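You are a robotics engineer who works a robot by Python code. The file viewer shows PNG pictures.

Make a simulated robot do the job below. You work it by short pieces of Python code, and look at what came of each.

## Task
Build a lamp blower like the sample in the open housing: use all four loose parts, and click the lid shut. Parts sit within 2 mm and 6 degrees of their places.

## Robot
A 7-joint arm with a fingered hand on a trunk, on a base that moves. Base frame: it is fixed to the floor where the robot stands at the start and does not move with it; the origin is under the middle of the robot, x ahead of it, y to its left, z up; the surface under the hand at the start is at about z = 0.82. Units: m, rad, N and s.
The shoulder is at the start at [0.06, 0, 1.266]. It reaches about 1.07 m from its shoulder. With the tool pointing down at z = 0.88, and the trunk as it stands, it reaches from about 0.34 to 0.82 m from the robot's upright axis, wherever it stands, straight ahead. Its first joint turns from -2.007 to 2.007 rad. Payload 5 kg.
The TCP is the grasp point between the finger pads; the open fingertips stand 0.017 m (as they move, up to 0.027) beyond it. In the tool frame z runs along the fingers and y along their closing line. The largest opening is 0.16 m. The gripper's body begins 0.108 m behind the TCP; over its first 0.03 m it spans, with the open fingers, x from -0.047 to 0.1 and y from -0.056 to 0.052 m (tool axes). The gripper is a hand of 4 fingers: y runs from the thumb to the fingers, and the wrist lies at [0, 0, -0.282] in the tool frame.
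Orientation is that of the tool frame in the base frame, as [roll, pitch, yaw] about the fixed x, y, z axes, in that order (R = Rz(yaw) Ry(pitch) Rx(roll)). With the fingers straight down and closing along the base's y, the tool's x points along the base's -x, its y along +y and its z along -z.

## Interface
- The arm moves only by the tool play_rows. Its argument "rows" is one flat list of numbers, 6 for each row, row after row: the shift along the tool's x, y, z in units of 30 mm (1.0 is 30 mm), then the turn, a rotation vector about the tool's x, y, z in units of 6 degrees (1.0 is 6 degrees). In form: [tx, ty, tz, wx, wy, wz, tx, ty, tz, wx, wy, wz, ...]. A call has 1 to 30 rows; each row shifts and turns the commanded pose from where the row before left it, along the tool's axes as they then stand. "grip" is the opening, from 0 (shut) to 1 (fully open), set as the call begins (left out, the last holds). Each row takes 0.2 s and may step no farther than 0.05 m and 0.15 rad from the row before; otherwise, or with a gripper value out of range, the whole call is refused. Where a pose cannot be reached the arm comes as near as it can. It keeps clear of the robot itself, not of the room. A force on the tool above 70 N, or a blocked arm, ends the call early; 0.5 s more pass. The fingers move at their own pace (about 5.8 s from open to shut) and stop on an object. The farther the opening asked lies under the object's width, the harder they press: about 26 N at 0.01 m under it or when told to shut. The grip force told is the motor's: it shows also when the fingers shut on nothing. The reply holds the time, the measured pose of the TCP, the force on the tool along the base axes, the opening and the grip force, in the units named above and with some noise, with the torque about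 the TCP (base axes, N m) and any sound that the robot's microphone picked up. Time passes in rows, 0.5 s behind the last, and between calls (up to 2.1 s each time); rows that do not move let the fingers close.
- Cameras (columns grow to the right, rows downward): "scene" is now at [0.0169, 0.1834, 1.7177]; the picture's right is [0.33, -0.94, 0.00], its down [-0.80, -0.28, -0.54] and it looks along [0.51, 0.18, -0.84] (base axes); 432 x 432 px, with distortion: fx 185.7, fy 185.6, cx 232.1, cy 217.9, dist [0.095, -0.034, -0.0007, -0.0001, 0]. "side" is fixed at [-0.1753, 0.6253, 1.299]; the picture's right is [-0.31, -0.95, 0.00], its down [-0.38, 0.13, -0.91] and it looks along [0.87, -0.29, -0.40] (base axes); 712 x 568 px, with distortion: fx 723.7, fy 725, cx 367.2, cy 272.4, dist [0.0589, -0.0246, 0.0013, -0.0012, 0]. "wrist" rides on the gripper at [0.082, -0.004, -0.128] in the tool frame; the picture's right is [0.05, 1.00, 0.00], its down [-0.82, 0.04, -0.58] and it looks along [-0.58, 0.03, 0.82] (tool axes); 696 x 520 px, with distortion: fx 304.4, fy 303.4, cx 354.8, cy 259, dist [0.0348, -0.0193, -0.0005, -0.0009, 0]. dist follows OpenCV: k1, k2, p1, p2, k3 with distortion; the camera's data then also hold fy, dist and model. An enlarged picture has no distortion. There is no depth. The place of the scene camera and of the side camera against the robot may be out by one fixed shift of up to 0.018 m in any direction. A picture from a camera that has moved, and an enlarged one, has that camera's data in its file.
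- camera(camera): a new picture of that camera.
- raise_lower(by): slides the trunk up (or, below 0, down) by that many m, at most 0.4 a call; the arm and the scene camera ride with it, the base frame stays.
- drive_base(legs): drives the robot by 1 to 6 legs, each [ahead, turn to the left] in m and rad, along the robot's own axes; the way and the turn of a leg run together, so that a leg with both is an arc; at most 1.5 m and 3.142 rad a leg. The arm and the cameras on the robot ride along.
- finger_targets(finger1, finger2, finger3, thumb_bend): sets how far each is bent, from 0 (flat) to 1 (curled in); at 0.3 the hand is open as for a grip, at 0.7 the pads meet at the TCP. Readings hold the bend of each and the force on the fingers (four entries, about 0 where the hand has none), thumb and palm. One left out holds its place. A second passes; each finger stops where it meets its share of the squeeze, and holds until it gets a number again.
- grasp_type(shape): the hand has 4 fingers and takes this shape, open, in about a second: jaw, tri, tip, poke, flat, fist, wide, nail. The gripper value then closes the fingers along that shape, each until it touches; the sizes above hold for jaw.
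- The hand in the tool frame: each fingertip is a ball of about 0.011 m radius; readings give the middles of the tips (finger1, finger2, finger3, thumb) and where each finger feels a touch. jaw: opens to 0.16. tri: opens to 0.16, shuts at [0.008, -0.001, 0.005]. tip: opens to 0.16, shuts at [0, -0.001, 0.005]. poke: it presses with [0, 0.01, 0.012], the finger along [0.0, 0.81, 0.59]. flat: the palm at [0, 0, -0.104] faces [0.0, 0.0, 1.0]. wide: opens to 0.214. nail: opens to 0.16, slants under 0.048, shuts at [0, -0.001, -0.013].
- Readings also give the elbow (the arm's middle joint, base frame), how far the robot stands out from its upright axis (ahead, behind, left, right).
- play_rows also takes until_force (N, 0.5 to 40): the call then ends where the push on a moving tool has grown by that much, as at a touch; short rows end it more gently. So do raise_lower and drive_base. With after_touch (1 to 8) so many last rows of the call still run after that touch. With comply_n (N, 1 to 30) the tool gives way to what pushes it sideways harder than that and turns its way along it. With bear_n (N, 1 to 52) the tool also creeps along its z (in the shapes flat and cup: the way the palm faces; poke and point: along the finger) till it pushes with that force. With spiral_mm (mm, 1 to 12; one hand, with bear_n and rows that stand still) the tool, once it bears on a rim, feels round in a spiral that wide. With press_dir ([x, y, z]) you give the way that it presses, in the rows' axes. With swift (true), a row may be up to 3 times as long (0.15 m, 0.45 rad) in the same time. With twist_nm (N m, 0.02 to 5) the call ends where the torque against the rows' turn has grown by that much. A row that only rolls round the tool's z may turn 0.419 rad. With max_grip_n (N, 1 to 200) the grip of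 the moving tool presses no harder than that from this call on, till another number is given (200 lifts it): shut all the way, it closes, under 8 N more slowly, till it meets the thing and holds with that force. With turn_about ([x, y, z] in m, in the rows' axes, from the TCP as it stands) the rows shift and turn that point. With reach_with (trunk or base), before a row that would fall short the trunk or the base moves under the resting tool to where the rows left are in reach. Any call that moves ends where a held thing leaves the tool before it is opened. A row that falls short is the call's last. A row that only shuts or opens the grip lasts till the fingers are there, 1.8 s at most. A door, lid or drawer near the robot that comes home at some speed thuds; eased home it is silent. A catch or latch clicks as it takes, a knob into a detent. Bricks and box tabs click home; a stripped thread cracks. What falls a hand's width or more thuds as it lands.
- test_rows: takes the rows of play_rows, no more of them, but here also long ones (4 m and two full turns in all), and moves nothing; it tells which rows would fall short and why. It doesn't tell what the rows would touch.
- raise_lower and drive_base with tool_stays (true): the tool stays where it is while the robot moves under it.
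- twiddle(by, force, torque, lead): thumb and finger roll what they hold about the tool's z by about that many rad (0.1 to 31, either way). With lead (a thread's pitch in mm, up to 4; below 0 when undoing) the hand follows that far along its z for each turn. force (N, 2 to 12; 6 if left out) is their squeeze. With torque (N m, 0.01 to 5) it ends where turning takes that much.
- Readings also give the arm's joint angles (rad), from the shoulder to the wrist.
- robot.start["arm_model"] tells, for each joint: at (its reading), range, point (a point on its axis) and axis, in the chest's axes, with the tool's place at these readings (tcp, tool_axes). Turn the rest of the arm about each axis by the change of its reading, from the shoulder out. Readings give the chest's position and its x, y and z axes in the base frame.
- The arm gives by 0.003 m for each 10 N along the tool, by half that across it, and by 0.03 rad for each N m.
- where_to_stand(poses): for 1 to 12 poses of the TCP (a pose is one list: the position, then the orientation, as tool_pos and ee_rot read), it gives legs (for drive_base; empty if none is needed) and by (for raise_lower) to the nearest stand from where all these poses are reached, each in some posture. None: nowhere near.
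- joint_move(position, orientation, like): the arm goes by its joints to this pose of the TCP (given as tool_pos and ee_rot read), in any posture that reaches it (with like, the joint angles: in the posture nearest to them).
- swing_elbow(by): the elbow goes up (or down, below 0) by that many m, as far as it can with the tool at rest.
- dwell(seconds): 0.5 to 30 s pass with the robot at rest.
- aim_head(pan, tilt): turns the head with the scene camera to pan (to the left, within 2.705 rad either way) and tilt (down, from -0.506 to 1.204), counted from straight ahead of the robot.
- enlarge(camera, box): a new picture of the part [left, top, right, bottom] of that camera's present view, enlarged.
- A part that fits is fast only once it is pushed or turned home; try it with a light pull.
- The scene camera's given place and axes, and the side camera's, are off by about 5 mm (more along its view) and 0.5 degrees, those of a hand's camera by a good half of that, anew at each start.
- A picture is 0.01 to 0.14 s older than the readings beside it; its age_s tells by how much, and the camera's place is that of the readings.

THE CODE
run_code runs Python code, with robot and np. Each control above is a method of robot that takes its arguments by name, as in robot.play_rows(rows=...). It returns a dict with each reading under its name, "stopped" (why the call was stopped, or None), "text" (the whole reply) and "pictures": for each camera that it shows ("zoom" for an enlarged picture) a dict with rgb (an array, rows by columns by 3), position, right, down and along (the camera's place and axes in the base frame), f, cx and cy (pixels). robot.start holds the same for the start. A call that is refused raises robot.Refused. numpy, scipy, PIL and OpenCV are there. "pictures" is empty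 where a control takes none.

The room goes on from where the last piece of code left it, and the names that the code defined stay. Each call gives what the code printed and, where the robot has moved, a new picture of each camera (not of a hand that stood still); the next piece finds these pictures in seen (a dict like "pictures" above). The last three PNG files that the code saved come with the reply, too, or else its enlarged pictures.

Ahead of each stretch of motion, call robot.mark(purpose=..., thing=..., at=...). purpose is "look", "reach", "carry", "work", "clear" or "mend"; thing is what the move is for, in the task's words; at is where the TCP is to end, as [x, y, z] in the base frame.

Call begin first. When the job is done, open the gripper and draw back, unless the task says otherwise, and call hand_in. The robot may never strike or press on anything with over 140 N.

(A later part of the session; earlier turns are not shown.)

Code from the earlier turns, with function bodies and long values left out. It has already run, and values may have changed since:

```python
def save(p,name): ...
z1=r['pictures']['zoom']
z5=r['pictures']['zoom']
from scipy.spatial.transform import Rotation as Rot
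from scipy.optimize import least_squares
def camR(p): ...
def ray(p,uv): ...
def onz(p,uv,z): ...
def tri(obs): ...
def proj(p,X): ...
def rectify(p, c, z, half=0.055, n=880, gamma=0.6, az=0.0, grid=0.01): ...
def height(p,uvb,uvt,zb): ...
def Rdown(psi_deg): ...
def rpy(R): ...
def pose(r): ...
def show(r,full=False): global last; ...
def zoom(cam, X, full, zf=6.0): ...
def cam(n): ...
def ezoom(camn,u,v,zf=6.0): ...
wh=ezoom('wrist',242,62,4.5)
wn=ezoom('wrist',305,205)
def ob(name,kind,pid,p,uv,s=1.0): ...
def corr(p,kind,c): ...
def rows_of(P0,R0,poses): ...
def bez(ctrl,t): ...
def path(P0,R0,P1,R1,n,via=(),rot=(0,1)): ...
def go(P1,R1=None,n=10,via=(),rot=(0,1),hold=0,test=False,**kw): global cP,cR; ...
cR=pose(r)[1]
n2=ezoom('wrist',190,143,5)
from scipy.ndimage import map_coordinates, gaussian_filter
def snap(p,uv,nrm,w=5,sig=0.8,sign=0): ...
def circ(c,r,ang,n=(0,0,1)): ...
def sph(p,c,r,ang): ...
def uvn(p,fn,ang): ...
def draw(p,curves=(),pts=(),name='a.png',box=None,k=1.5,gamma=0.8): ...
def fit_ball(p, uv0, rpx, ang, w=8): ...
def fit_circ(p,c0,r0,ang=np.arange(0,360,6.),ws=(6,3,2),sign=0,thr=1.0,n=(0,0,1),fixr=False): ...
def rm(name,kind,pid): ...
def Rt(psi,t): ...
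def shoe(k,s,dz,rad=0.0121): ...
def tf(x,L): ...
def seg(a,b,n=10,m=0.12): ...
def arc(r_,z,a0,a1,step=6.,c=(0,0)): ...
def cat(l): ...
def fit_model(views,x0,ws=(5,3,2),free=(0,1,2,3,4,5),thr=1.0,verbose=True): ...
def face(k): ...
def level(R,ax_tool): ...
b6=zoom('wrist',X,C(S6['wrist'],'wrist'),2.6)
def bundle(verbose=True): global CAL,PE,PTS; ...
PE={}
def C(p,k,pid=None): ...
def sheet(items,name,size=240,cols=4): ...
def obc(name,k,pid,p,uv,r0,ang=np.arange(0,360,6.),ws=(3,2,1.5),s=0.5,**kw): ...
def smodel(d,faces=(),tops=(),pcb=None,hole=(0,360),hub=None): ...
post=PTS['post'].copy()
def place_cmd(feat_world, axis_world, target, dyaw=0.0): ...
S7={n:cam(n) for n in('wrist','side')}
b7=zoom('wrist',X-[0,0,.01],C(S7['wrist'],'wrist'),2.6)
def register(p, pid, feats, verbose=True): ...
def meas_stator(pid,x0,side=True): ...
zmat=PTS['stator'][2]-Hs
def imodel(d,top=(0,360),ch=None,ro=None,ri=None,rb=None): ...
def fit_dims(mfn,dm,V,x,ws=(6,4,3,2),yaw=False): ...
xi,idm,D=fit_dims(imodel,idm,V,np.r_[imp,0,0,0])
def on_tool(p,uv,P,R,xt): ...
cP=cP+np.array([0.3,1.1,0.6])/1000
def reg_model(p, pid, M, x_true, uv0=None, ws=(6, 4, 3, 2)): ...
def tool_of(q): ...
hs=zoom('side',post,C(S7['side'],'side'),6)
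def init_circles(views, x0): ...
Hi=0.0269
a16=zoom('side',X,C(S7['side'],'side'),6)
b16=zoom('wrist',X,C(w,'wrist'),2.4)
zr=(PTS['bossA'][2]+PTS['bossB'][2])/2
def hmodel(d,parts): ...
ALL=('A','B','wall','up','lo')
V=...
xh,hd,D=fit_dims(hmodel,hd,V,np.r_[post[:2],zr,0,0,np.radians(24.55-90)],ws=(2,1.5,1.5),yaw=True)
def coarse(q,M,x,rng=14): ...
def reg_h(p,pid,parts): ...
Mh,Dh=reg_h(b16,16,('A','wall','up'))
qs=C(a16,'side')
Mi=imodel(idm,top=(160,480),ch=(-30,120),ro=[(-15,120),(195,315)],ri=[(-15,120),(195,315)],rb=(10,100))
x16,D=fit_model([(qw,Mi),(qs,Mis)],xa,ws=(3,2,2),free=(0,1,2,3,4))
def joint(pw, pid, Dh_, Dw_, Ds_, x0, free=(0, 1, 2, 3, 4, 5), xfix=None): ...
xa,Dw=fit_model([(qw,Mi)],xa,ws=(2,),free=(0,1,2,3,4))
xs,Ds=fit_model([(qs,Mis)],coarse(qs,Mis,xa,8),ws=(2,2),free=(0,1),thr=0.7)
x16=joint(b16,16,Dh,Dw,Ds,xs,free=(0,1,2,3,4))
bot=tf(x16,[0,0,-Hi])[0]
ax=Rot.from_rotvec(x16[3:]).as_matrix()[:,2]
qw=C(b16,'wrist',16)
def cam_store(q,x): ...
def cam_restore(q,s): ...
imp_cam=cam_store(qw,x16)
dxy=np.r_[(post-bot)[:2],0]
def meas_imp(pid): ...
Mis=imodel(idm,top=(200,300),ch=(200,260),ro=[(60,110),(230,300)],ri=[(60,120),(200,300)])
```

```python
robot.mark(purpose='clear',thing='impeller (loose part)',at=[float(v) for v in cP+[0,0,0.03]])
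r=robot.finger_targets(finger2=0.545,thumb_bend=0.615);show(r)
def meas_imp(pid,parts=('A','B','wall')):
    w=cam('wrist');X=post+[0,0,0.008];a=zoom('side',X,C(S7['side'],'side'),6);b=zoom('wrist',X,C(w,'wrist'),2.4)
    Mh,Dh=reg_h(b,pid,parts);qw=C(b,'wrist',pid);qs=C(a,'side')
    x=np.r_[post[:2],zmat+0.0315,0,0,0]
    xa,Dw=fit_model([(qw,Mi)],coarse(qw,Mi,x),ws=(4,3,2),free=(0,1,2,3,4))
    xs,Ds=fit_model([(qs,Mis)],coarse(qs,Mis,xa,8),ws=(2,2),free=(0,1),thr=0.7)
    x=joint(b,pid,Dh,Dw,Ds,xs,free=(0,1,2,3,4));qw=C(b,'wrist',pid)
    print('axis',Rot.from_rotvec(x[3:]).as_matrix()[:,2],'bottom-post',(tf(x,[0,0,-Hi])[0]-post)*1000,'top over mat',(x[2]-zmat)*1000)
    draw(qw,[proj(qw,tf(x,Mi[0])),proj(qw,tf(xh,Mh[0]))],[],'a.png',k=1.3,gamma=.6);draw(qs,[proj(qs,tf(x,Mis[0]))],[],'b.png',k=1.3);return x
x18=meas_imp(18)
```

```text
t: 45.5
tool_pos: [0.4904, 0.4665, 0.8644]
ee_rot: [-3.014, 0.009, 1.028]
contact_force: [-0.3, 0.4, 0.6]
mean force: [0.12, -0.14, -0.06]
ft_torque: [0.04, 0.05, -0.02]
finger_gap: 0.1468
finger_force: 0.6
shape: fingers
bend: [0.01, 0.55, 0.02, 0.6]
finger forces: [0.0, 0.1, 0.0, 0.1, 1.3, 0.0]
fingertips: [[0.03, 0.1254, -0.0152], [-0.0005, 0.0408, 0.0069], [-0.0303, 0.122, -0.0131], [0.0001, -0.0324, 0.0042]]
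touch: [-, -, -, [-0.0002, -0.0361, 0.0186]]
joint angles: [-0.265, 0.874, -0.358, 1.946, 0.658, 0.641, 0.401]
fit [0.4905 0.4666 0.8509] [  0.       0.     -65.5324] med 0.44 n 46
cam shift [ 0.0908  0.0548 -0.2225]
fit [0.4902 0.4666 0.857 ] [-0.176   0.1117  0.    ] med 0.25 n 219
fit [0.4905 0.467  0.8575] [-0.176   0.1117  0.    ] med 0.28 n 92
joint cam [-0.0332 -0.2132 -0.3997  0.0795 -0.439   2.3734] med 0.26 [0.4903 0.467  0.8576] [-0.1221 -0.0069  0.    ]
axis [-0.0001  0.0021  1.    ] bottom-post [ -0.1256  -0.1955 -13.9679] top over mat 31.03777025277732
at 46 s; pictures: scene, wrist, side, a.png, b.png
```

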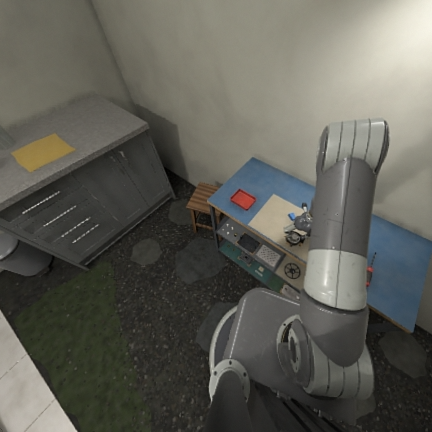

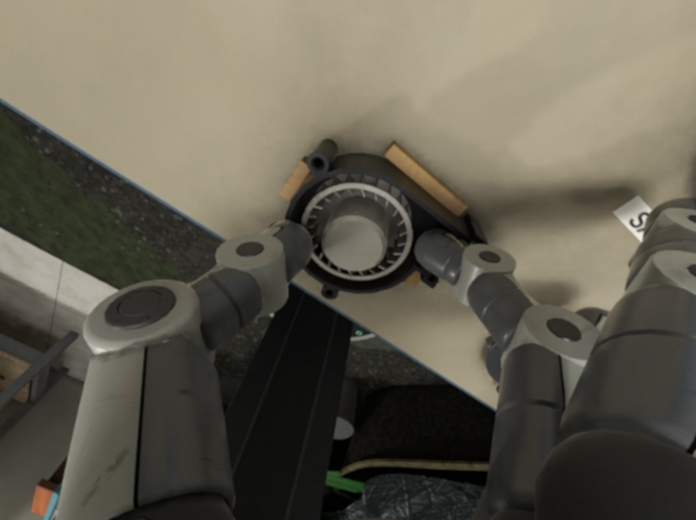

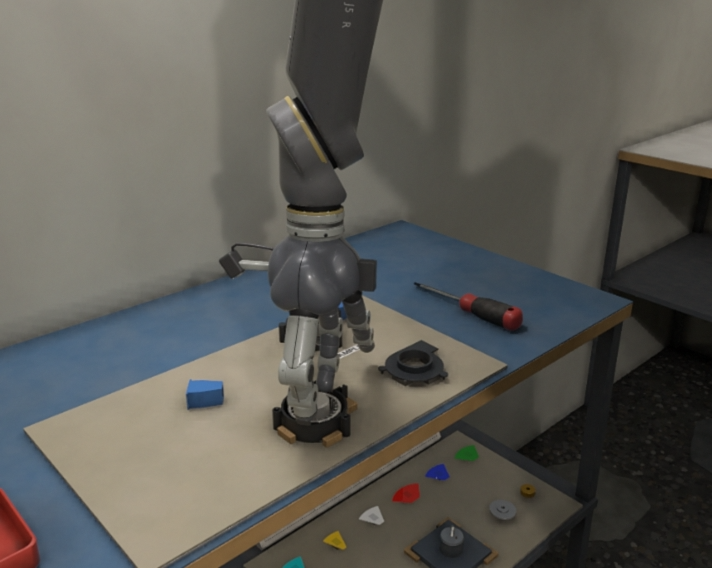

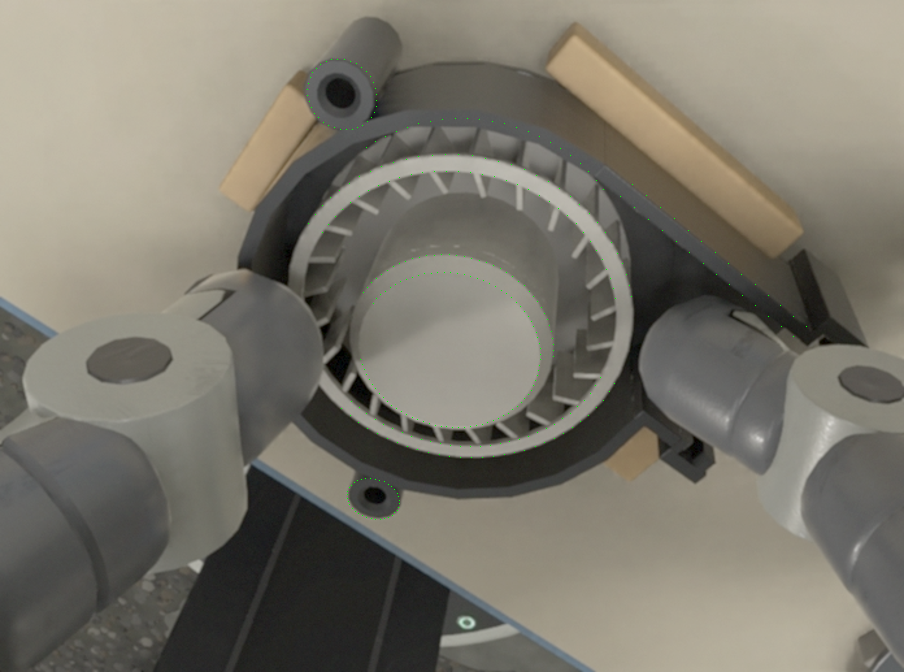

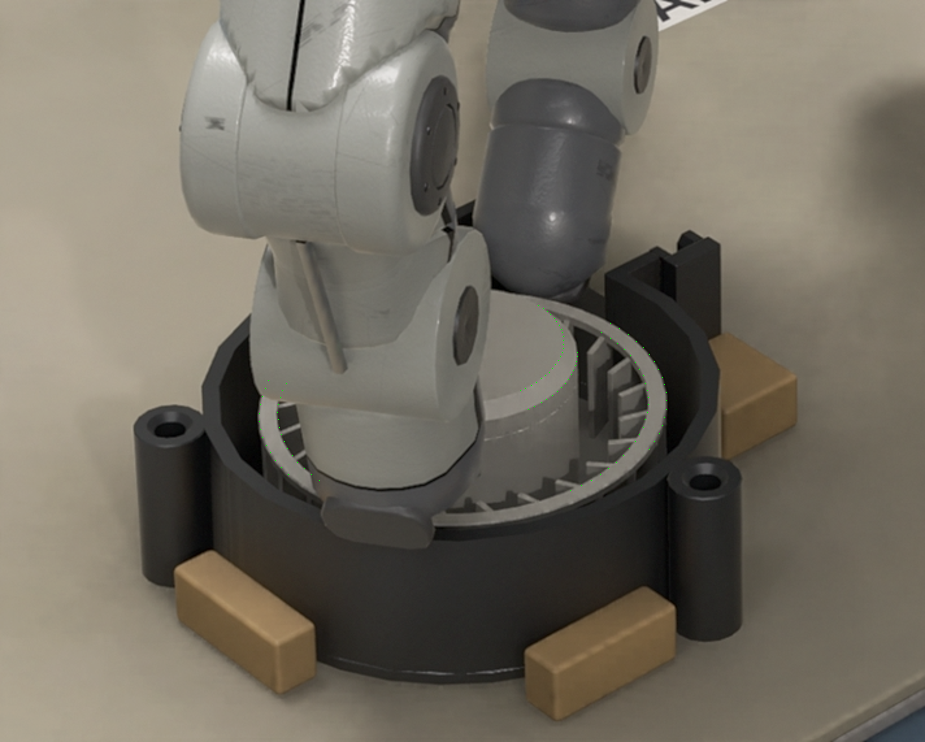

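```python
nd=dict(fw=15.5,ft=2.0,bw=12.7,lp=14.,L=38.8,tw=8.0,H=21.8)
def nmodel(d,parts):
    d={k:v/1000 for k,v in d.items()};fw,ft,bw,lp,L,tw,H=[d[k] for k in('fw','ft','bw','lp','L','tw','H')];E={}
    E['back']=[seg([0,-fw,0],[0,fw,0],20,.04)];E['tip']=[seg([L,-tw,0],[L,tw,0],12,.08)]
    E['backb']=[seg([0,-fw,-H],[0,fw,-H],20,.04)];E['tipb']=[seg([L,-tw,-H],[L,tw,-H],12,.08)]
    for s,c in((1,'+'),(-1,'-')):
        E['top'+c]=[seg([ft,s*bw,0],[lp,s*bw,0],8),seg([lp,s*bw,0],[L,s*tw,0],14,.06)]
        E['ear'+c]=[seg([0,s*fw,0],[ft,s*fw,0],3,.35),seg([ft,s*bw,0],[ft,s*fw,0],3,.35)]
        E['bot'+c]=[seg([ft,s*bw,-H],[lp,s*bw,-H],6,.25),seg([lp,s*bw,-H],[L,s*tw,-H],14,.06)]
        E['vb'+c]=[seg([0,s*fw,0],[0,s*fw,-H],12,.08)];E['vf'+c]=[seg([ft,s*fw,0],[ft,s*fw,-H],12,.08)];E['vt'+c]=[seg([L,s*tw,0],[L,s*tw,-H],12,.08)]
    return cat([s for p in parts for s in E[p]])
o=(PTS['n1']+PTS['n2'])/2;t=(PTS['n3']+PTS['n4'])/2;xn=np.r_[o,0,0,np.arctan2(*(t-o)[1::-1])];print(xn)
TOP=['back','tip','top+','top-','ear+','ear-']
V=[(C(z5,'side'),dict(parts=TOP+['bot-','vb-','vf-','vt-','vt+'])),(C(wn,'wrist',1),dict(parts=TOP+['bot-','vb-','vt-','vt+'])),(C(n2,'wrist',2),dict(parts=TOP+['bot-','vb-','vf-','vt-','vb+','backb']))]
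xn,nd,D=fit_dims(nmodel,nd,V,xn,ws=(5,3,2),yaw=True)
p,kw,e,n,ok=D[2];draw(p,[proj(p,tf(xn,nmodel(nd,**kw)[0]))],[e[ok]],'a.png',k=1.3)
def Rtp(psi,t,pitch): return Rdown(psi)@Rot.from_rotvec([0,-np.radians(pitch),0]).as_matrix()@Rot.from_rotvec([-np.radians(t),0,0]).as_matrix()
psi=np.degrees(xn[5])+90;Rg=Rtp(psi,4.5,8);print(psi,Rg)
Hn=nd['H']/1000
tc=tf(xn,[0.0205,-0.0239,-Hn+0.0172])[0];Pg=tc-Rg@[0,-0.0239,0.0042];print(Pg,'finger',Rot.from_rotvec(xn[3:]).inv().apply(Pg+Rg@[0,0.0217,0.0065]-xn[:3]))
# goal pose of the nozzle
un=((hd['ua']+hd['ub'])/2-nd['ft']/2)/1000;vn=(hd['vi']+hd['vl']+hd['vs']+hd['vt'])/4000;print(un,vn)
xg=np.r_[tf(xh,[un,vn,0])[0][:2],zmat+0.002+Hn,0,0,xh[5]]
dR=Rot.from_rotvec([0,0,xg[5]-xn[5]]).as_matrix();Pe=xg[:3]+dR@(Pg-xn[:3]);Re=dR@Rg
for t in([0.03,0.125,-0.015],[-0.03,0.1225,-0.013]):
    X=Pe+Re@t;print('outer',X,'from sample',np.linalg.norm(X[:2]-[0.6776,0.4213]),'bottom',X[2]-0.012-zmat)
print(xg,Pe)
```

```text
[ 0.5737  0.596   0.8485  0.      0.     -1.8068]
[ 0.5738  0.5961  0.8486  0.      0.     -1.8057] -103.45916846600134 {'fw': 15.5, 'ft': 1.96, 'bw': 12.51, 'lp': 15.03, 'L': 38.95, 'tw': 8.02, 'H': 21.65} 0.25170545433964736
-13.459168466001344 [[ 0.2305  0.9721  0.044 ]
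 [ 0.9631 -0.2214 -0.1532]
 [-0.1392  0.0777 -0.9872]]
[0.5688 0.577  0.8502] finger [ 0.0203  0.0217 -0.0032]
0.04541923905105676 0.02153816472523708
outer [0.6354 0.4975 0.8722] from sample 0.0870400032246699 bottom 0.03354820819372095
outer [0.6581 0.4421 0.8783] from sample 0.02856014692531714 bottom 0.03972992460277902
[ 0.5291  0.4342  0.8503  0.      0.     -1.1438] [0.5368 0.4162 0.8518]
at 46 s; pictures: a.png
```

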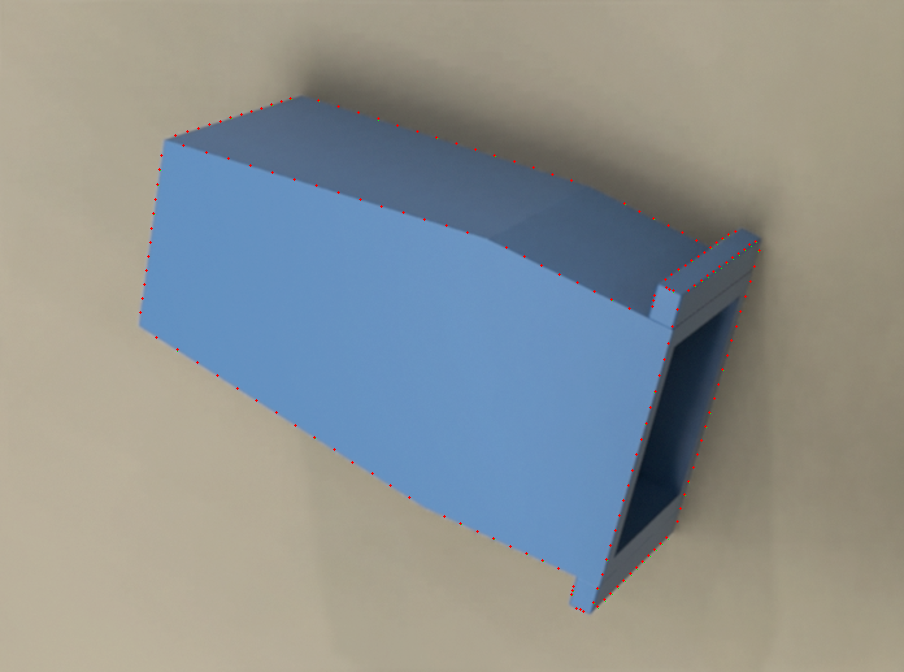

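```python
Rg=Rtp(psi,4.5,10);Pg=tc-Rg@[0,-0.0239,0.0042]
cP=cP+np.array([1.0,-0.3,0])/1000
robot.mark(purpose='reach',thing='nozzle (loose part)',at=[float(v) for v in Pg])
Ph=Pg+[0,0,0.004]
via=[cP+[0,0,0.05],cP+[0,0,0.075],Ph+[0,0,0.075],Ph+[0,0,0.05]]
for P,R in path(cP,cR,Ph,Rg,22,via,(0.15,0.8))[1::2]: print(P,'outer',(P+R@[0.03,0.125,-0.004]),'finger',(P+R@[0,0.041,0.02]),'thumb',(P+R@[0,-0.036,0.02]))
go(Ph,Rg,n=22,via=via,rot=(0.15,0.8),test=True)
r=go(Ph,Rg,n=22,via=via,rot=(0.15,0.8),hold=2)
r19=r;w=cam('wrist');X=tf(xn,[0.018,0,-0.008])[0];a19=zoom('side',X,C(S7['side'],'side'),6);b19=zoom('wrist',X,C(w,'wrist'),3)
save(a19,'a.png');save(b19,'b.png')
```

```text
[0.4917 0.4667 0.8686] outer [0.6138 0.4282 0.8565] finger [0.5243 0.4469 0.8435] thumb [0.4588 0.4863 0.8533]
[0.492  0.4672 0.8823] outer [0.6142 0.4287 0.8702] finger [0.5246 0.4474 0.8572] thumb [0.4592 0.4868 0.867 ]
[0.4956 0.4723 0.9017] outer [0.6184 0.4357 0.8908] finger [0.5287 0.4528 0.8771] thumb [0.4626 0.4912 0.886 ]
[0.5071 0.4887 0.9166] outer [0.632  0.4589 0.91  ] finger [0.5418 0.4701 0.8936] thumb [0.4734 0.5049 0.8994]
[0.5229 0.5114 0.9216] outer [0.6497 0.4897 0.9194] finger [0.5594 0.4942 0.9003] thumb [0.4887 0.5246 0.9028]
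[0.5396 0.5353 0.9191] outer [0.6675 0.5222 0.9212] finger [0.5777 0.5195 0.8997] thumb [0.5051 0.5452 0.8989]
[0.5548 0.5571 0.9097] outer [0.6832 0.5525 0.9155] finger [0.5944 0.543  0.892 ] thumb [0.5203 0.5637 0.8882]
[0.5652 0.572  0.8924] outer [0.6935 0.5741 0.9008] finger [0.6058 0.5593 0.8759] thumb [0.5309 0.5761 0.87  ]
[0.5685 0.5767 0.8729] outer [0.6968 0.5788 0.8812] finger [0.6091 0.564  0.8564] thumb [0.5342 0.5809 0.8504]
[0.5689 0.5772 0.8591] outer [0.6972 0.5794 0.8675] finger [0.6095 0.5645 0.8427] thumb [0.5346 0.5814 0.8367]
[0.5689 0.5772 0.8541] outer [0.6972 0.5794 0.8625] finger [0.6095 0.5645 0.8377] thumb [0.5346 0.5814 0.8317]
every row is in reach
fingertips at the last pose, as now bent (base frame): [[0.696, 0.582, 0.873], [0.608, 0.568, 0.85], [0.679, 0.525, 0.881], [0.536, 0.584, 0.847]]
t: 50.4
tool_pos: [0.5678, 0.576, 0.8525]
ee_rot: [3.071, 0.172, 1.339]
contact_force: [-0.6, 0.0, 0.8]
mean force: [0.23, -0.1, -0.07]
ft_torque: [0.0, 0.01, 0.01]
finger_gap: 0.1448
finger_force: 0.1
shape: fingers
bend: [0.01, 0.54, 0.02, 0.61]
finger forces: [0.0, 0.0, 0.0, 0.0, 0.0, 0.0]
fingertips: [[0.03, 0.1254, -0.0152], [-0.0002, 0.0414, 0.0065], [-0.0303, 0.122, -0.0131], [-0.0005, -0.0314, 0.0037]]
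joint angles: [-0.463, 1.175, -0.52, 1.353, 0.188, 1.014, 0.579]
joints allow a turn about the tool's z of: [3.142, -4.189]
cmd [0.5689 0.5772 0.8541] err [-1.0829 -1.2356 -1.6183] rot err deg [0.2449 0.4028 0.0997]
at 50 s; pictures: scene, wrist, side, a.png, b.png
```

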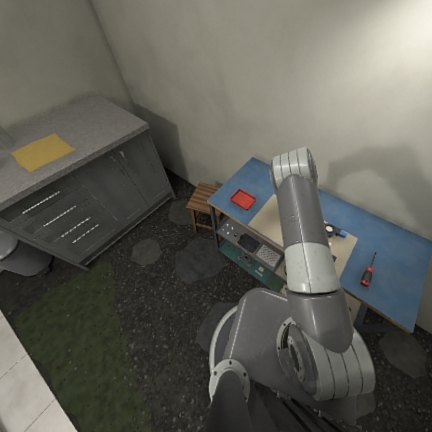

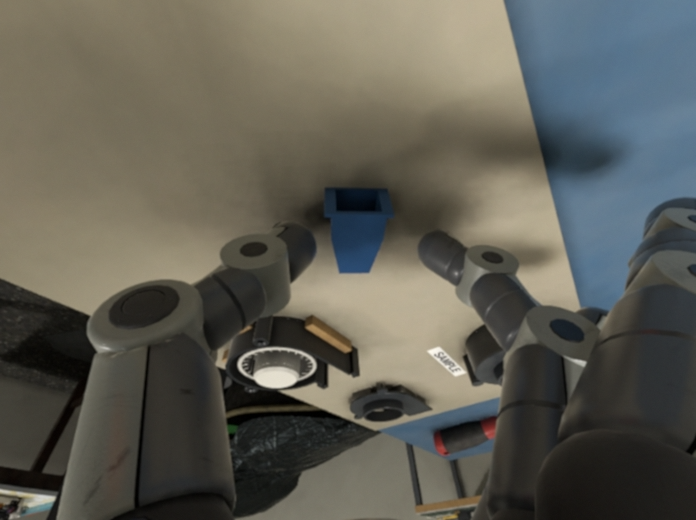

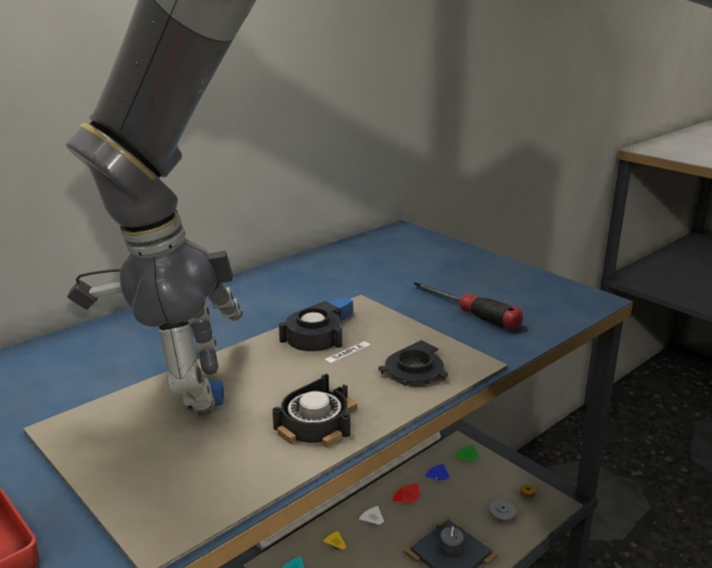

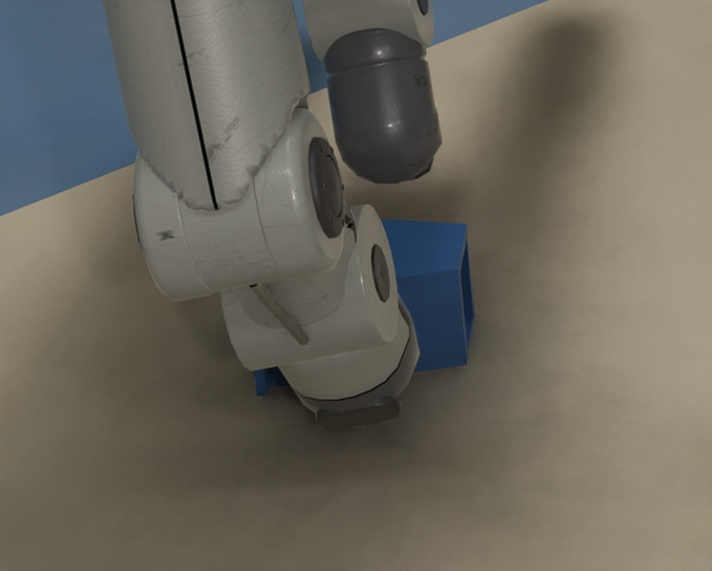

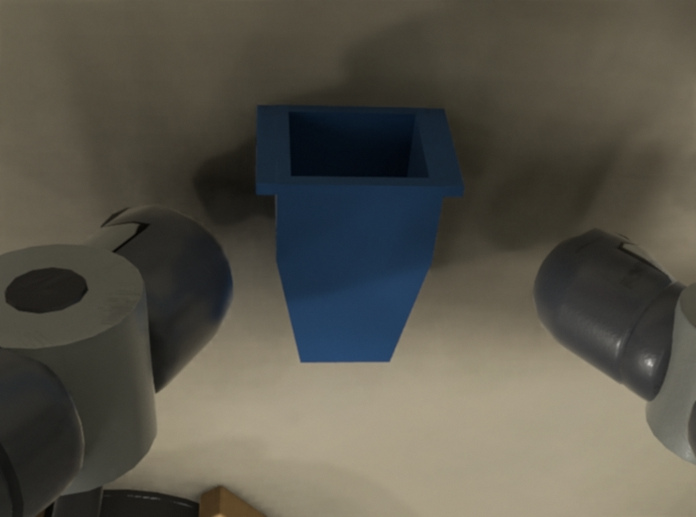

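```python
Mn=nmodel(nd,['tip','top+','top-','ear+','ear-','backb','vb+','vb-'])
q=C(b19,'wrist');x0=coarse(q,Mn,xn,20)
x,Dn=fit_model([(q,Mn)],x0,ws=(4,3,2));print((x-xn)[:3]*1000)
joint(b19,19,Dn,[],[],xn,free=(),xfix=xn);qw=C(b19,'wrist',19);P,R=tool_of(qw);print(P,(P-cP)*1000)
inv=lambda x,X:Rot.from_rotvec(x[3:]).inv().apply(X-x[:3])
for t in([0,0.0412,0.0065],[0,-0.0314,0.004]): print(inv(xn,P+R@t)*1000)
A=[fit_ball(b19,(598,293),63,np.arange(125,262,4.),5),fit_ball(a19,(386,132),52,np.arange(70,180,5.),5)]
X,e=tri([(qw,A[0][0][:2]),(C(a19,'side'),A[1][0][:2])]);print(inv(xn,X)*1000,e)
hs2=zoom('side',post+[0.01,0,0],C(S7['side'],'side'),6);q=C(hs2,'side')
xh2,D=fit_model([(q,hmodel(hd,ALL))],xh,ws=(2.5,1.5),free=(0,1,5),thr=0.7);print((xh2-xh)*1000)
xx,D2=fit_model([(q,imodel(idm,ch=(100,250),ro=[(50,130),(220,290)],ri=[(50,290)]))],x18,ws=(2.5,1.5),free=(1,2,3,4));print((xx[2]-zmat)*1000)
draw(q,[proj(q,tf(xh2,hmodel(hd,ALL)[0]))],[D[0][2],D2[0][2]],'a.png',k=1.5,gamma=.6);
```

```text
fit [0.5747 0.598  0.8471] [   0.081     0.1495 -103.4549] med 0.22 n 109
[ 0.8673  1.9314 -1.4499]
joint cam [-0.4023  2.2778  0.3567 -1.7125 -0.1438  0.1373] med 0.2 [0.5738 0.5961 0.8486] [   0.        0.     -103.4592]
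[0.5679 0.5778 0.854 ] [-0.9343  0.5554 -0.0871]
[19.6938 40.1186  1.9509]
[ 20.2545 -32.4739  -0.6984]
[20.2771 40.6894  2.0025] [0.3, 0.3]
fit [0.4904 0.4667 0.8507] [  0.       0.     -64.9378] med 0.26 n 141
[-0.2132  0.0778  0.      0.      0.     10.3774]
fit [0.4903 0.467  0.8578] [-0.1023 -0.3587  0.    ] med 0.21 n 199
31.182075619503593
at 50 s; pictures: a.png
```

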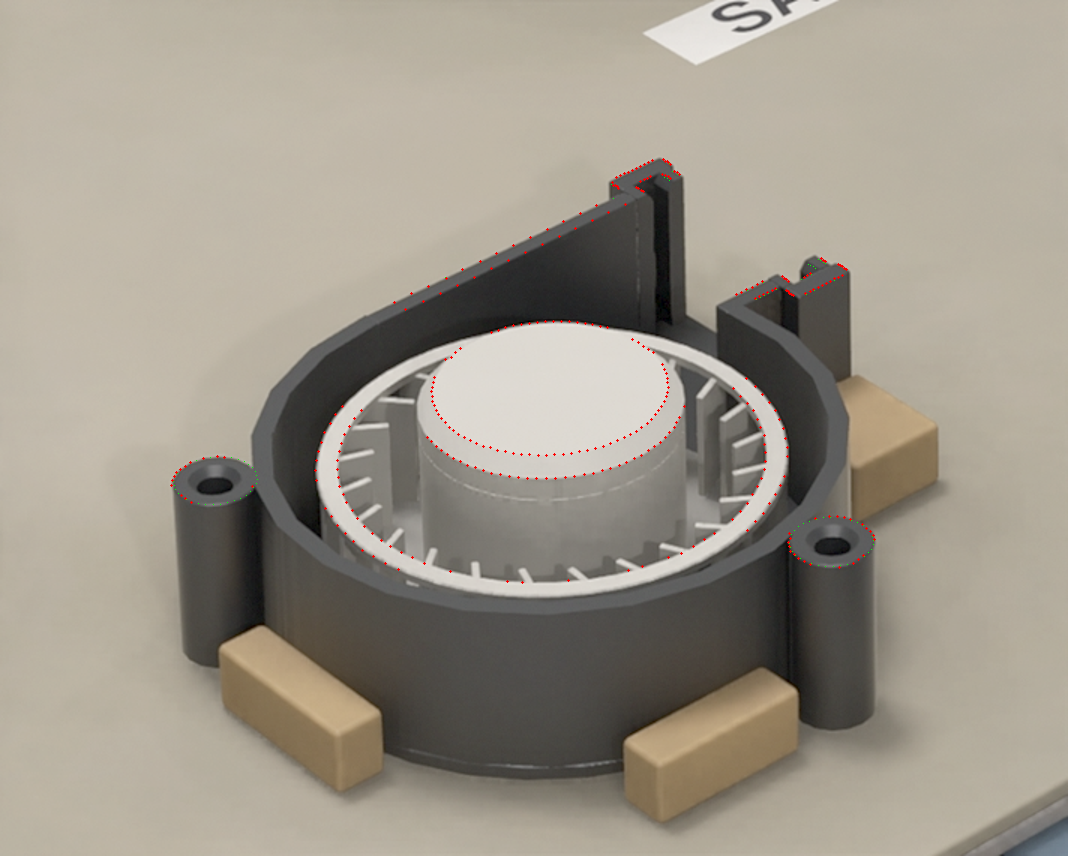

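```python
xh=xh2-np.array([0.0001,0,0,0,0,np.radians(0.09)])
Rn_=Rot.from_rotvec(xn[3:]).as_matrix()
cP=P.copy()
r=go(cP+Rn_@np.array([0.3,0.9,-4.1])/1000,n=3,until_force=3,max_grip_n=7)
r=robot.finger_targets(finger1=0.0,finger3=0.0,finger2=0.69,thumb_bend=0.65);show(r)
r20=r;w=cam('wrist');X=tf(xn,[0.018,0,-0.008])[0];a20=zoom('side',X,C(S7['side'],'side'),6);b20=zoom('wrist',X,C(w,'wrist'),3)
save(a20,'a.png');save(b20,'b.png')
```

```text
t: 51.4
tool_pos: [0.5688, 0.5782, 0.8486]
ee_rot: [3.071, 0.174, 1.339]
contact_force: [0.3, -0.3, -1.1]
ft_torque: [0.04, 0.01, -0.01]
finger_gap: 0.1448
finger_force: 0.0
shape: fingers
bend: [0.01, 0.54, 0.02, 0.61]
finger forces: [0.0, 0.0, 0.0, 0.0, 0.0, 0.0]
fingertips: [[0.03, 0.1254, -0.0152], [-0.0002, 0.0414, 0.0065], [-0.0303, 0.122, -0.0131], [-0.0005, -0.0314, 0.0037]]
joint angles: [-0.459, 1.183, -0.517, 1.347, 0.19, 1.011, 0.581]
joints allow a turn about the tool's z of: [3.142, -4.189]
cmd [0.5688 0.5773 0.8499] err [ 0.046   0.9103 -1.3311] rot err deg [0.1334 0.4292 0.0993]
t: 52.7
tool_pos: [0.5689, 0.5783, 0.8488]
ee_rot: [3.071, 0.172, 1.339]
contact_force: [0.2, 0.0, -0.2]
mean force: [0.07, -0.35, 0.0]
ft_torque: [0.06, -0.01, 0.02]
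finger_gap: 0.1386
finger_force: 0.0
shape: fingers
bend: [0.0, 0.57, 0.06, 0.65]
finger forces: [0.0, 0.0, 0.0, 0.0, 0.1, 0.1]
fingertips: [[0.03, 0.126, -0.0159], [0.0012, 0.0351, 0.009], [-0.0295, 0.1174, -0.0093], [-0.0002, -0.0236, 0.0037]]
joint angles: [-0.459, 1.183, -0.517, 1.347, 0.19, 1.011, 0.581]
at 53 s; pictures: scene, wrist, side, a.png, b.png
```

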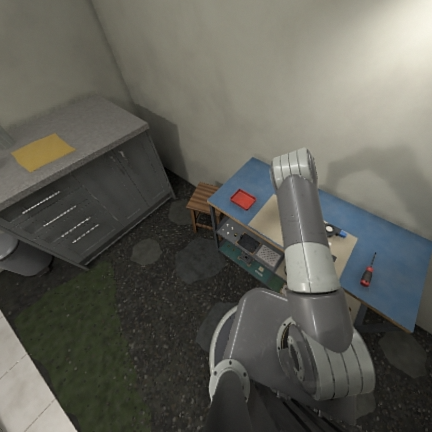

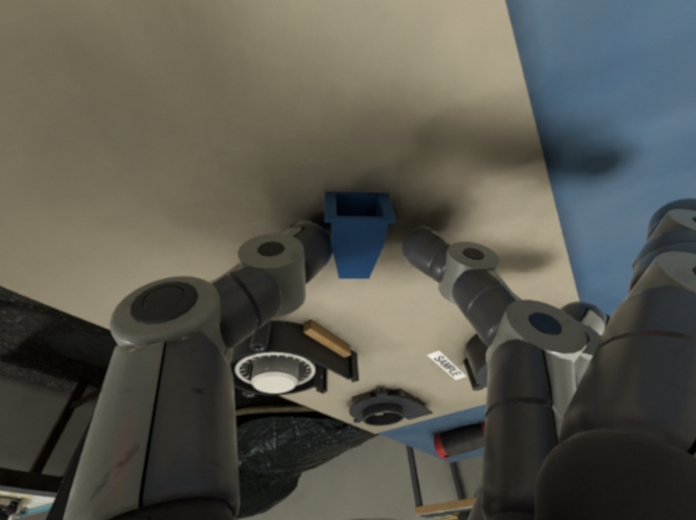

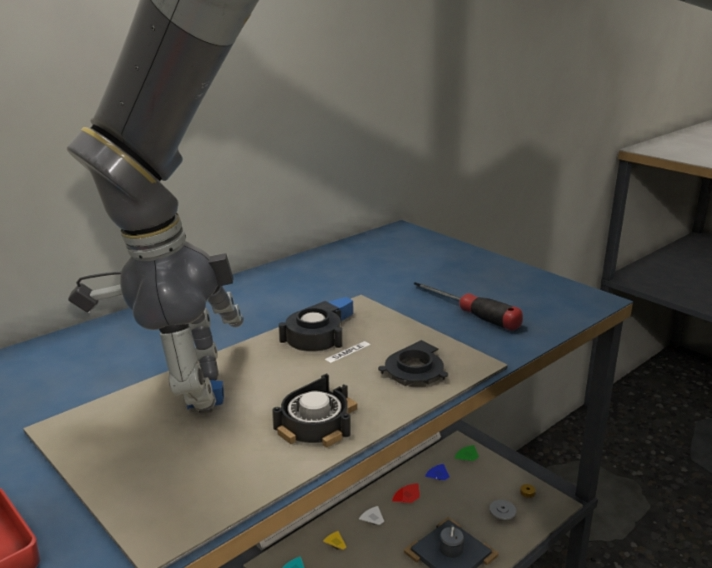

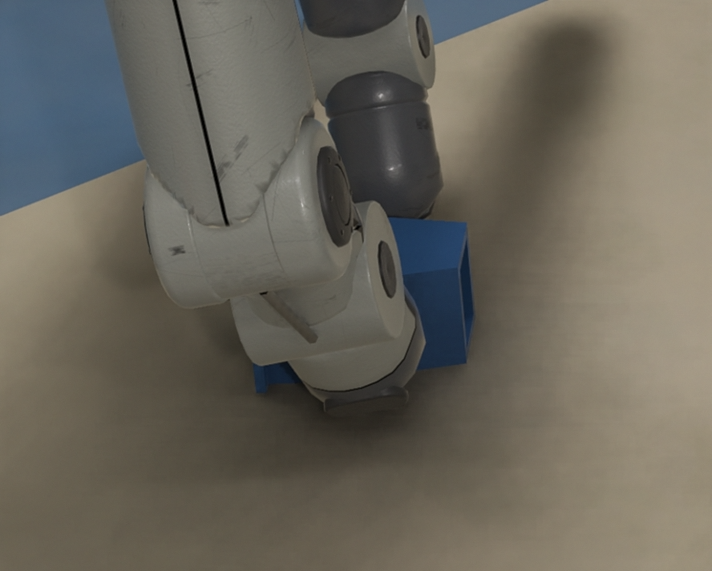

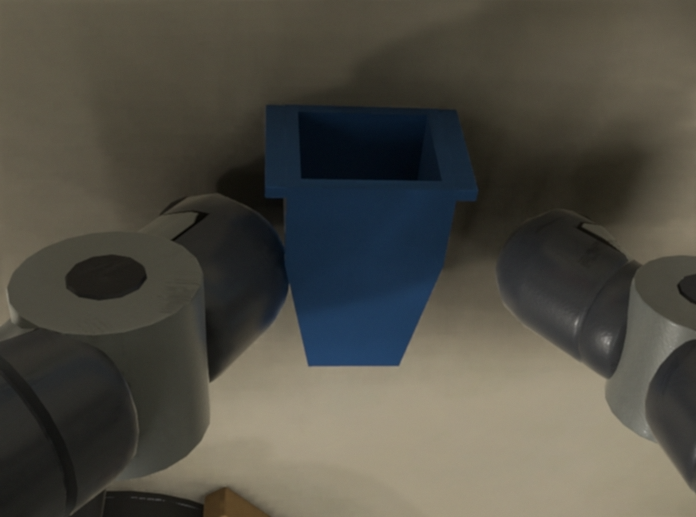

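```python
print(r['text'])
r=robot.finger_targets(finger2=0.69);show(r,True)
```

```text
t: 52.7
tool_pos: [0.5689, 0.5783, 0.8488]
ee_rot: [3.071, 0.172, 1.339]
contact_force: [0.2, 0.0, -0.2]
mean force: [0.07, -0.35, 0.0]
ft_torque: [0.06, -0.01, 0.02]
finger_gap: 0.1386
finger_force: 0.0
shape: fingers
bend: [0.0, 0.57, 0.06, 0.65]
finger forces: [0.0, 0.0, 0.0, 0.0, 0.1, 0.1]
fingertips: [[0.03, 0.126, -0.0159], [0.0012, 0.0351, 0.009], [-0.0295, 0.1174, -0.0093], [-0.0002, -0.0236, 0.0037]]
joint angles: [-0.459, 1.183, -0.517, 1.347, 0.19, 1.011, 0.581]
elbow: [0.3, 0.472, 1.379]
trunk travel left (down, up): [-0.875, 0.115]
robot x, y, heading: [0.1067, 0.0945, 0.753]
stands out: [0.784, 0.302, 0.345, 0.345]
chest position: [0.1081, 0.0892, 1.2657]
chest axes: [[0.7329, 0.6803, -0.0001], [-0.6803, 0.7329, -0.0001], [0.0, 0.0002, 1.0]]
head pan, tilt: [0.333, 1.0]
t: 54.0
tool_pos: [0.5689, 0.5782, 0.8488]
ee_rot: [3.071, 0.172, 1.339]
contact_force: [0.1, -0.4, 0.3]
mean force: [-0.06, 0.05, -0.15]
ft_torque: [-0.02, 0.02, -0.02]
finger_gap: 0.1385
finger_force: 0.2
shape: fingers
bend: [0.0, 0.64, 0.08, 0.65]
finger forces: [0.0, 0.3, 0.0, 0.0, 0.2, 0.1]
fingertips: [[0.03, 0.126, -0.0159], [0.0004, 0.0225, 0.0076], [-0.03, 0.1171, -0.008], [-0.0002, -0.0236, 0.0037]]
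joint angles: [-0.459, 1.183, -0.517, 1.347, 0.19, 1.011, 0.581]
elbow: [0.3, 0.472, 1.379]
trunk travel left (down, up): [-0.875, 0.115]
robot x, y, heading: [0.1067, 0.0945, 0.753]
stands out: [0.784, 0.302, 0.345, 0.345]
chest position: [0.1081, 0.0892, 1.2657]
chest axes: [[0.7329, 0.6803, -0.0001], [-0.6803, 0.7329, -0.0001], [0.0, 0.0002, 1.0]]
head pan, tilt: [0.333, 1.0]
at 54 s; pictures: scene, wrist, side
```

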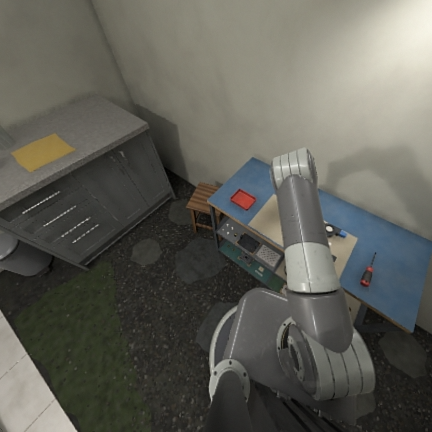

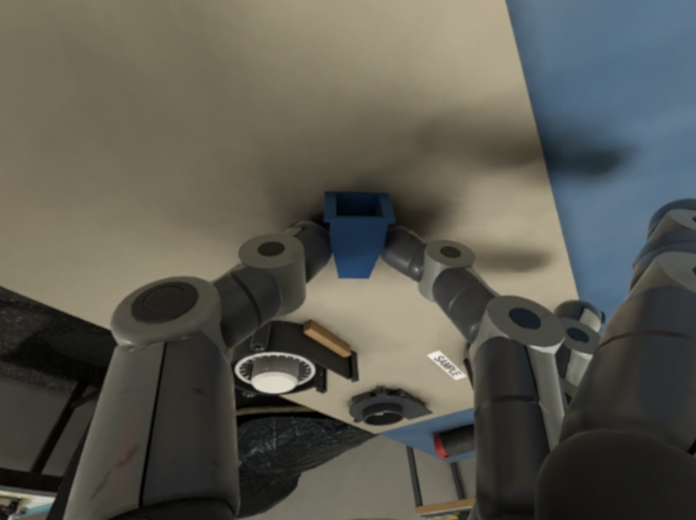

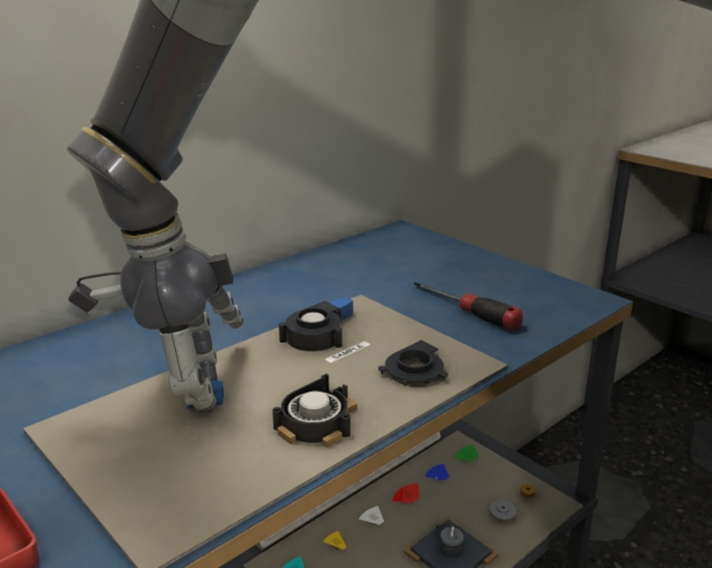

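```python
r=robot.finger_targets(finger2=0.69,thumb_bend=0.675);show(r)
r21=r;w=cam('wrist');b21=zoom('wrist',X,C(w,'wrist'),3);save(b21,'b.png')
```

```text
t: 54.9
tool_pos: [0.5688, 0.5783, 0.8491]
ee_rot: [3.071, 0.172, 1.339]
contact_force: [-0.2, -0.9, 1.0]
mean force: [0.19, 0.12, 0.44]
ft_torque: [-0.02, 0.02, -0.03]
finger_gap: 0.1347
finger_force: 4.4
shape: fingers
bend: [0.0, 0.63, 0.05, 0.67]
finger forces: [0.1, 3.7, 0.0, 0.0, 4.3, 0.0]
fingertips: [[0.03, 0.126, -0.0159], [0.0004, 0.0225, 0.0076], [-0.0294, 0.121, -0.0122], [0.0002, -0.0199, 0.0051]]
touch: [-, [0.0021, 0.015, 0.007], -, [0.0014, -0.01, 0.0041]]
joint angles: [-0.459, 1.182, -0.517, 1.347, 0.19, 1.011, 0.579]
at 55 s; pictures: scene, wrist, side, b.png
```

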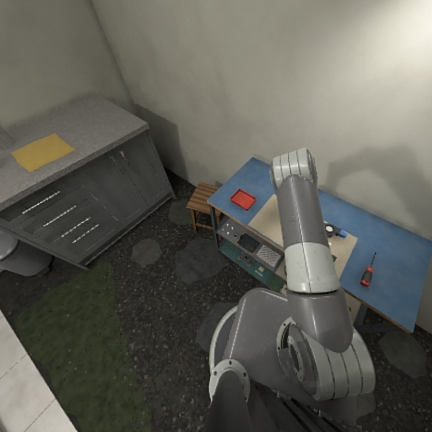

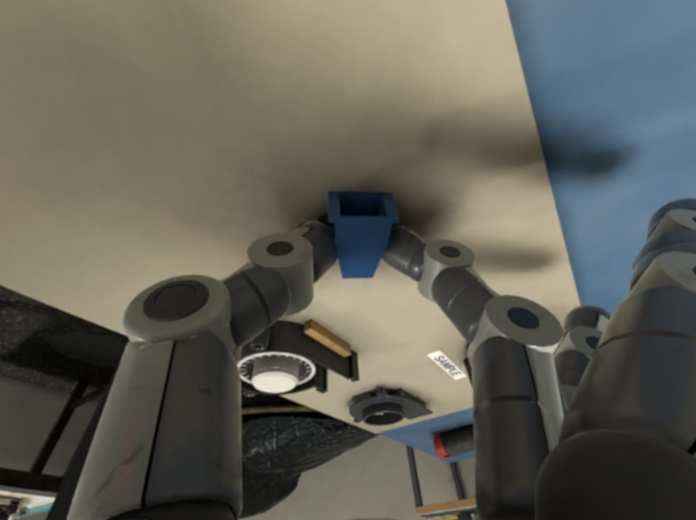

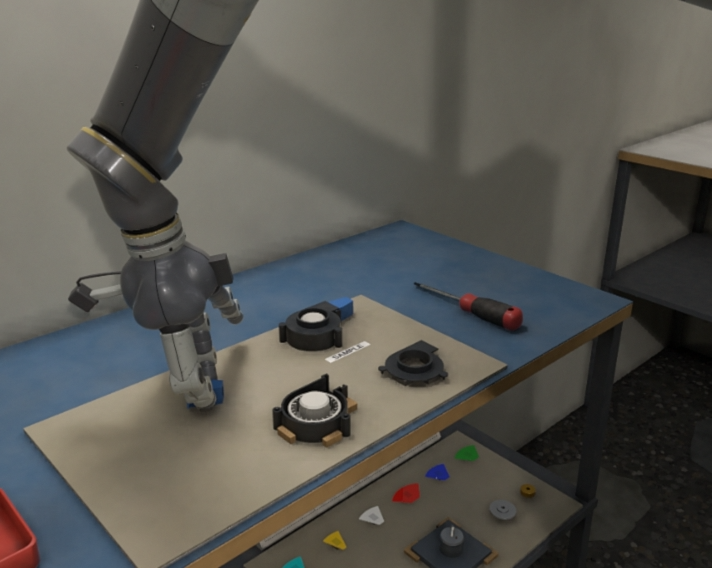

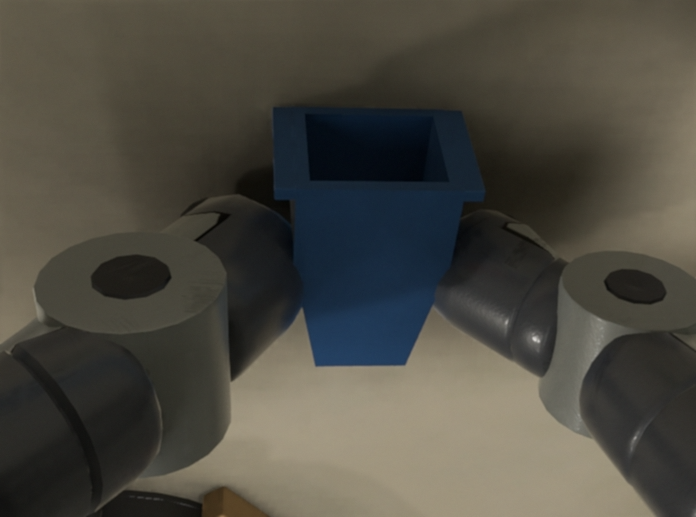

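```python
q=C(b21,'wrist');x21,Dn=fit_model([(q,Mn)],coarse(q,Mn,xn,25),ws=(4,3,2));P,R=tool_of(q)
noz_cam=cam_store(q,x21);n_tool=R.T@(x21[:3]-P);Rn_tool=R.T@Rot.from_rotvec(x21[3:]).as_matrix()
xg=np.r_[tf(xh,[un,vn,0])[0][:2],zmat+0.002+Hn,0,0,xh[5]]
Re=Rot.from_rotvec(xg[3:]).as_matrix()@Rn_tool.T;Pe=xg[:3]-Re@n_tool;print(Pe,np.degrees(rpy(Re)))
Ph=Pe+[0,0,0.022+0.012]
via=[cP+[0,0,0.04],cP+[0,0,0.07],Ph+[0,0,0.035]]
robot.mark(purpose='carry',thing='nozzle (loose part)',at=[float(v) for v in Pe])
go(Ph,Re,n=20,via=via,rot=(0.1,0.95),test=True)
r=go(Ph,Re,n=20,via=via,rot=(0.1,0.95),hold=3)
r22=r;w=cam('wrist');X=tf(xg,[0.005,0,0.012])[0];a22=zoom('side',X,C(S7['side'],'side'),6);b22=zoom('wrist',X,C(w,'wrist'),4);c22=zoom('wrist',tf(xh,[0.03,0.01,0])[0],C(w,'wrist'),2.2)
draw(a22,name='a.png',k=1,gamma=.7);draw(b22,name='b.png',k=1,gamma=.6);draw(c22,name='c.png',k=1,gamma=.6);
```

```text
fit [0.5775 0.5954 0.8462] [  -0.1007    1.1003 -104.0889] med 0.24 n 102
[0.5344 0.4158 0.8518] [175.0804  10.4011 115.5605]
every row is in reach
fingertips at the last pose, as now bent (base frame): [[0.632, 0.5, 0.906], [0.556, 0.425, 0.88], [0.653, 0.444, 0.913], [0.518, 0.407, 0.879]]
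t: 59.6
tool_pos: [0.5339, 0.4166, 0.885]
ee_rot: [3.06, 0.178, 2.017]
contact_force: [-0.5, -0.2, -1.4]
mean force: [0.07, 0.41, -0.33]
ft_torque: [0.04, 0.01, -0.02]
finger_gap: 0.1334
finger_force: 4.2
shape: fingers
bend: [0.0, 0.62, 0.04, 0.68]
finger forces: [0.0, 4.1, 0.0, 0.1, 4.1, 0.0]
fingertips: [[0.03, 0.126, -0.0159], [0.0, 0.0239, 0.0095], [-0.0298, 0.1219, -0.0118], [0.0003, -0.0173, 0.0037]]
touch: [-, [0.0021, 0.0158, 0.0068], -, [0.0021, -0.0069, 0.0056]]
joint angles: [-0.339, 0.808, -0.382, 2.032, 0.143, 0.386, 0.038]
joints allow a turn about the tool's z of: [4.014, -4.014]
cmd [0.5344 0.4158 0.8858] err [-0.5372  0.845  -0.8343] rot err deg [ 0.0788  0.3045 -0.0386]
at 60 s; pictures: scene, wrist, side, a.png, b.png, c.png
```

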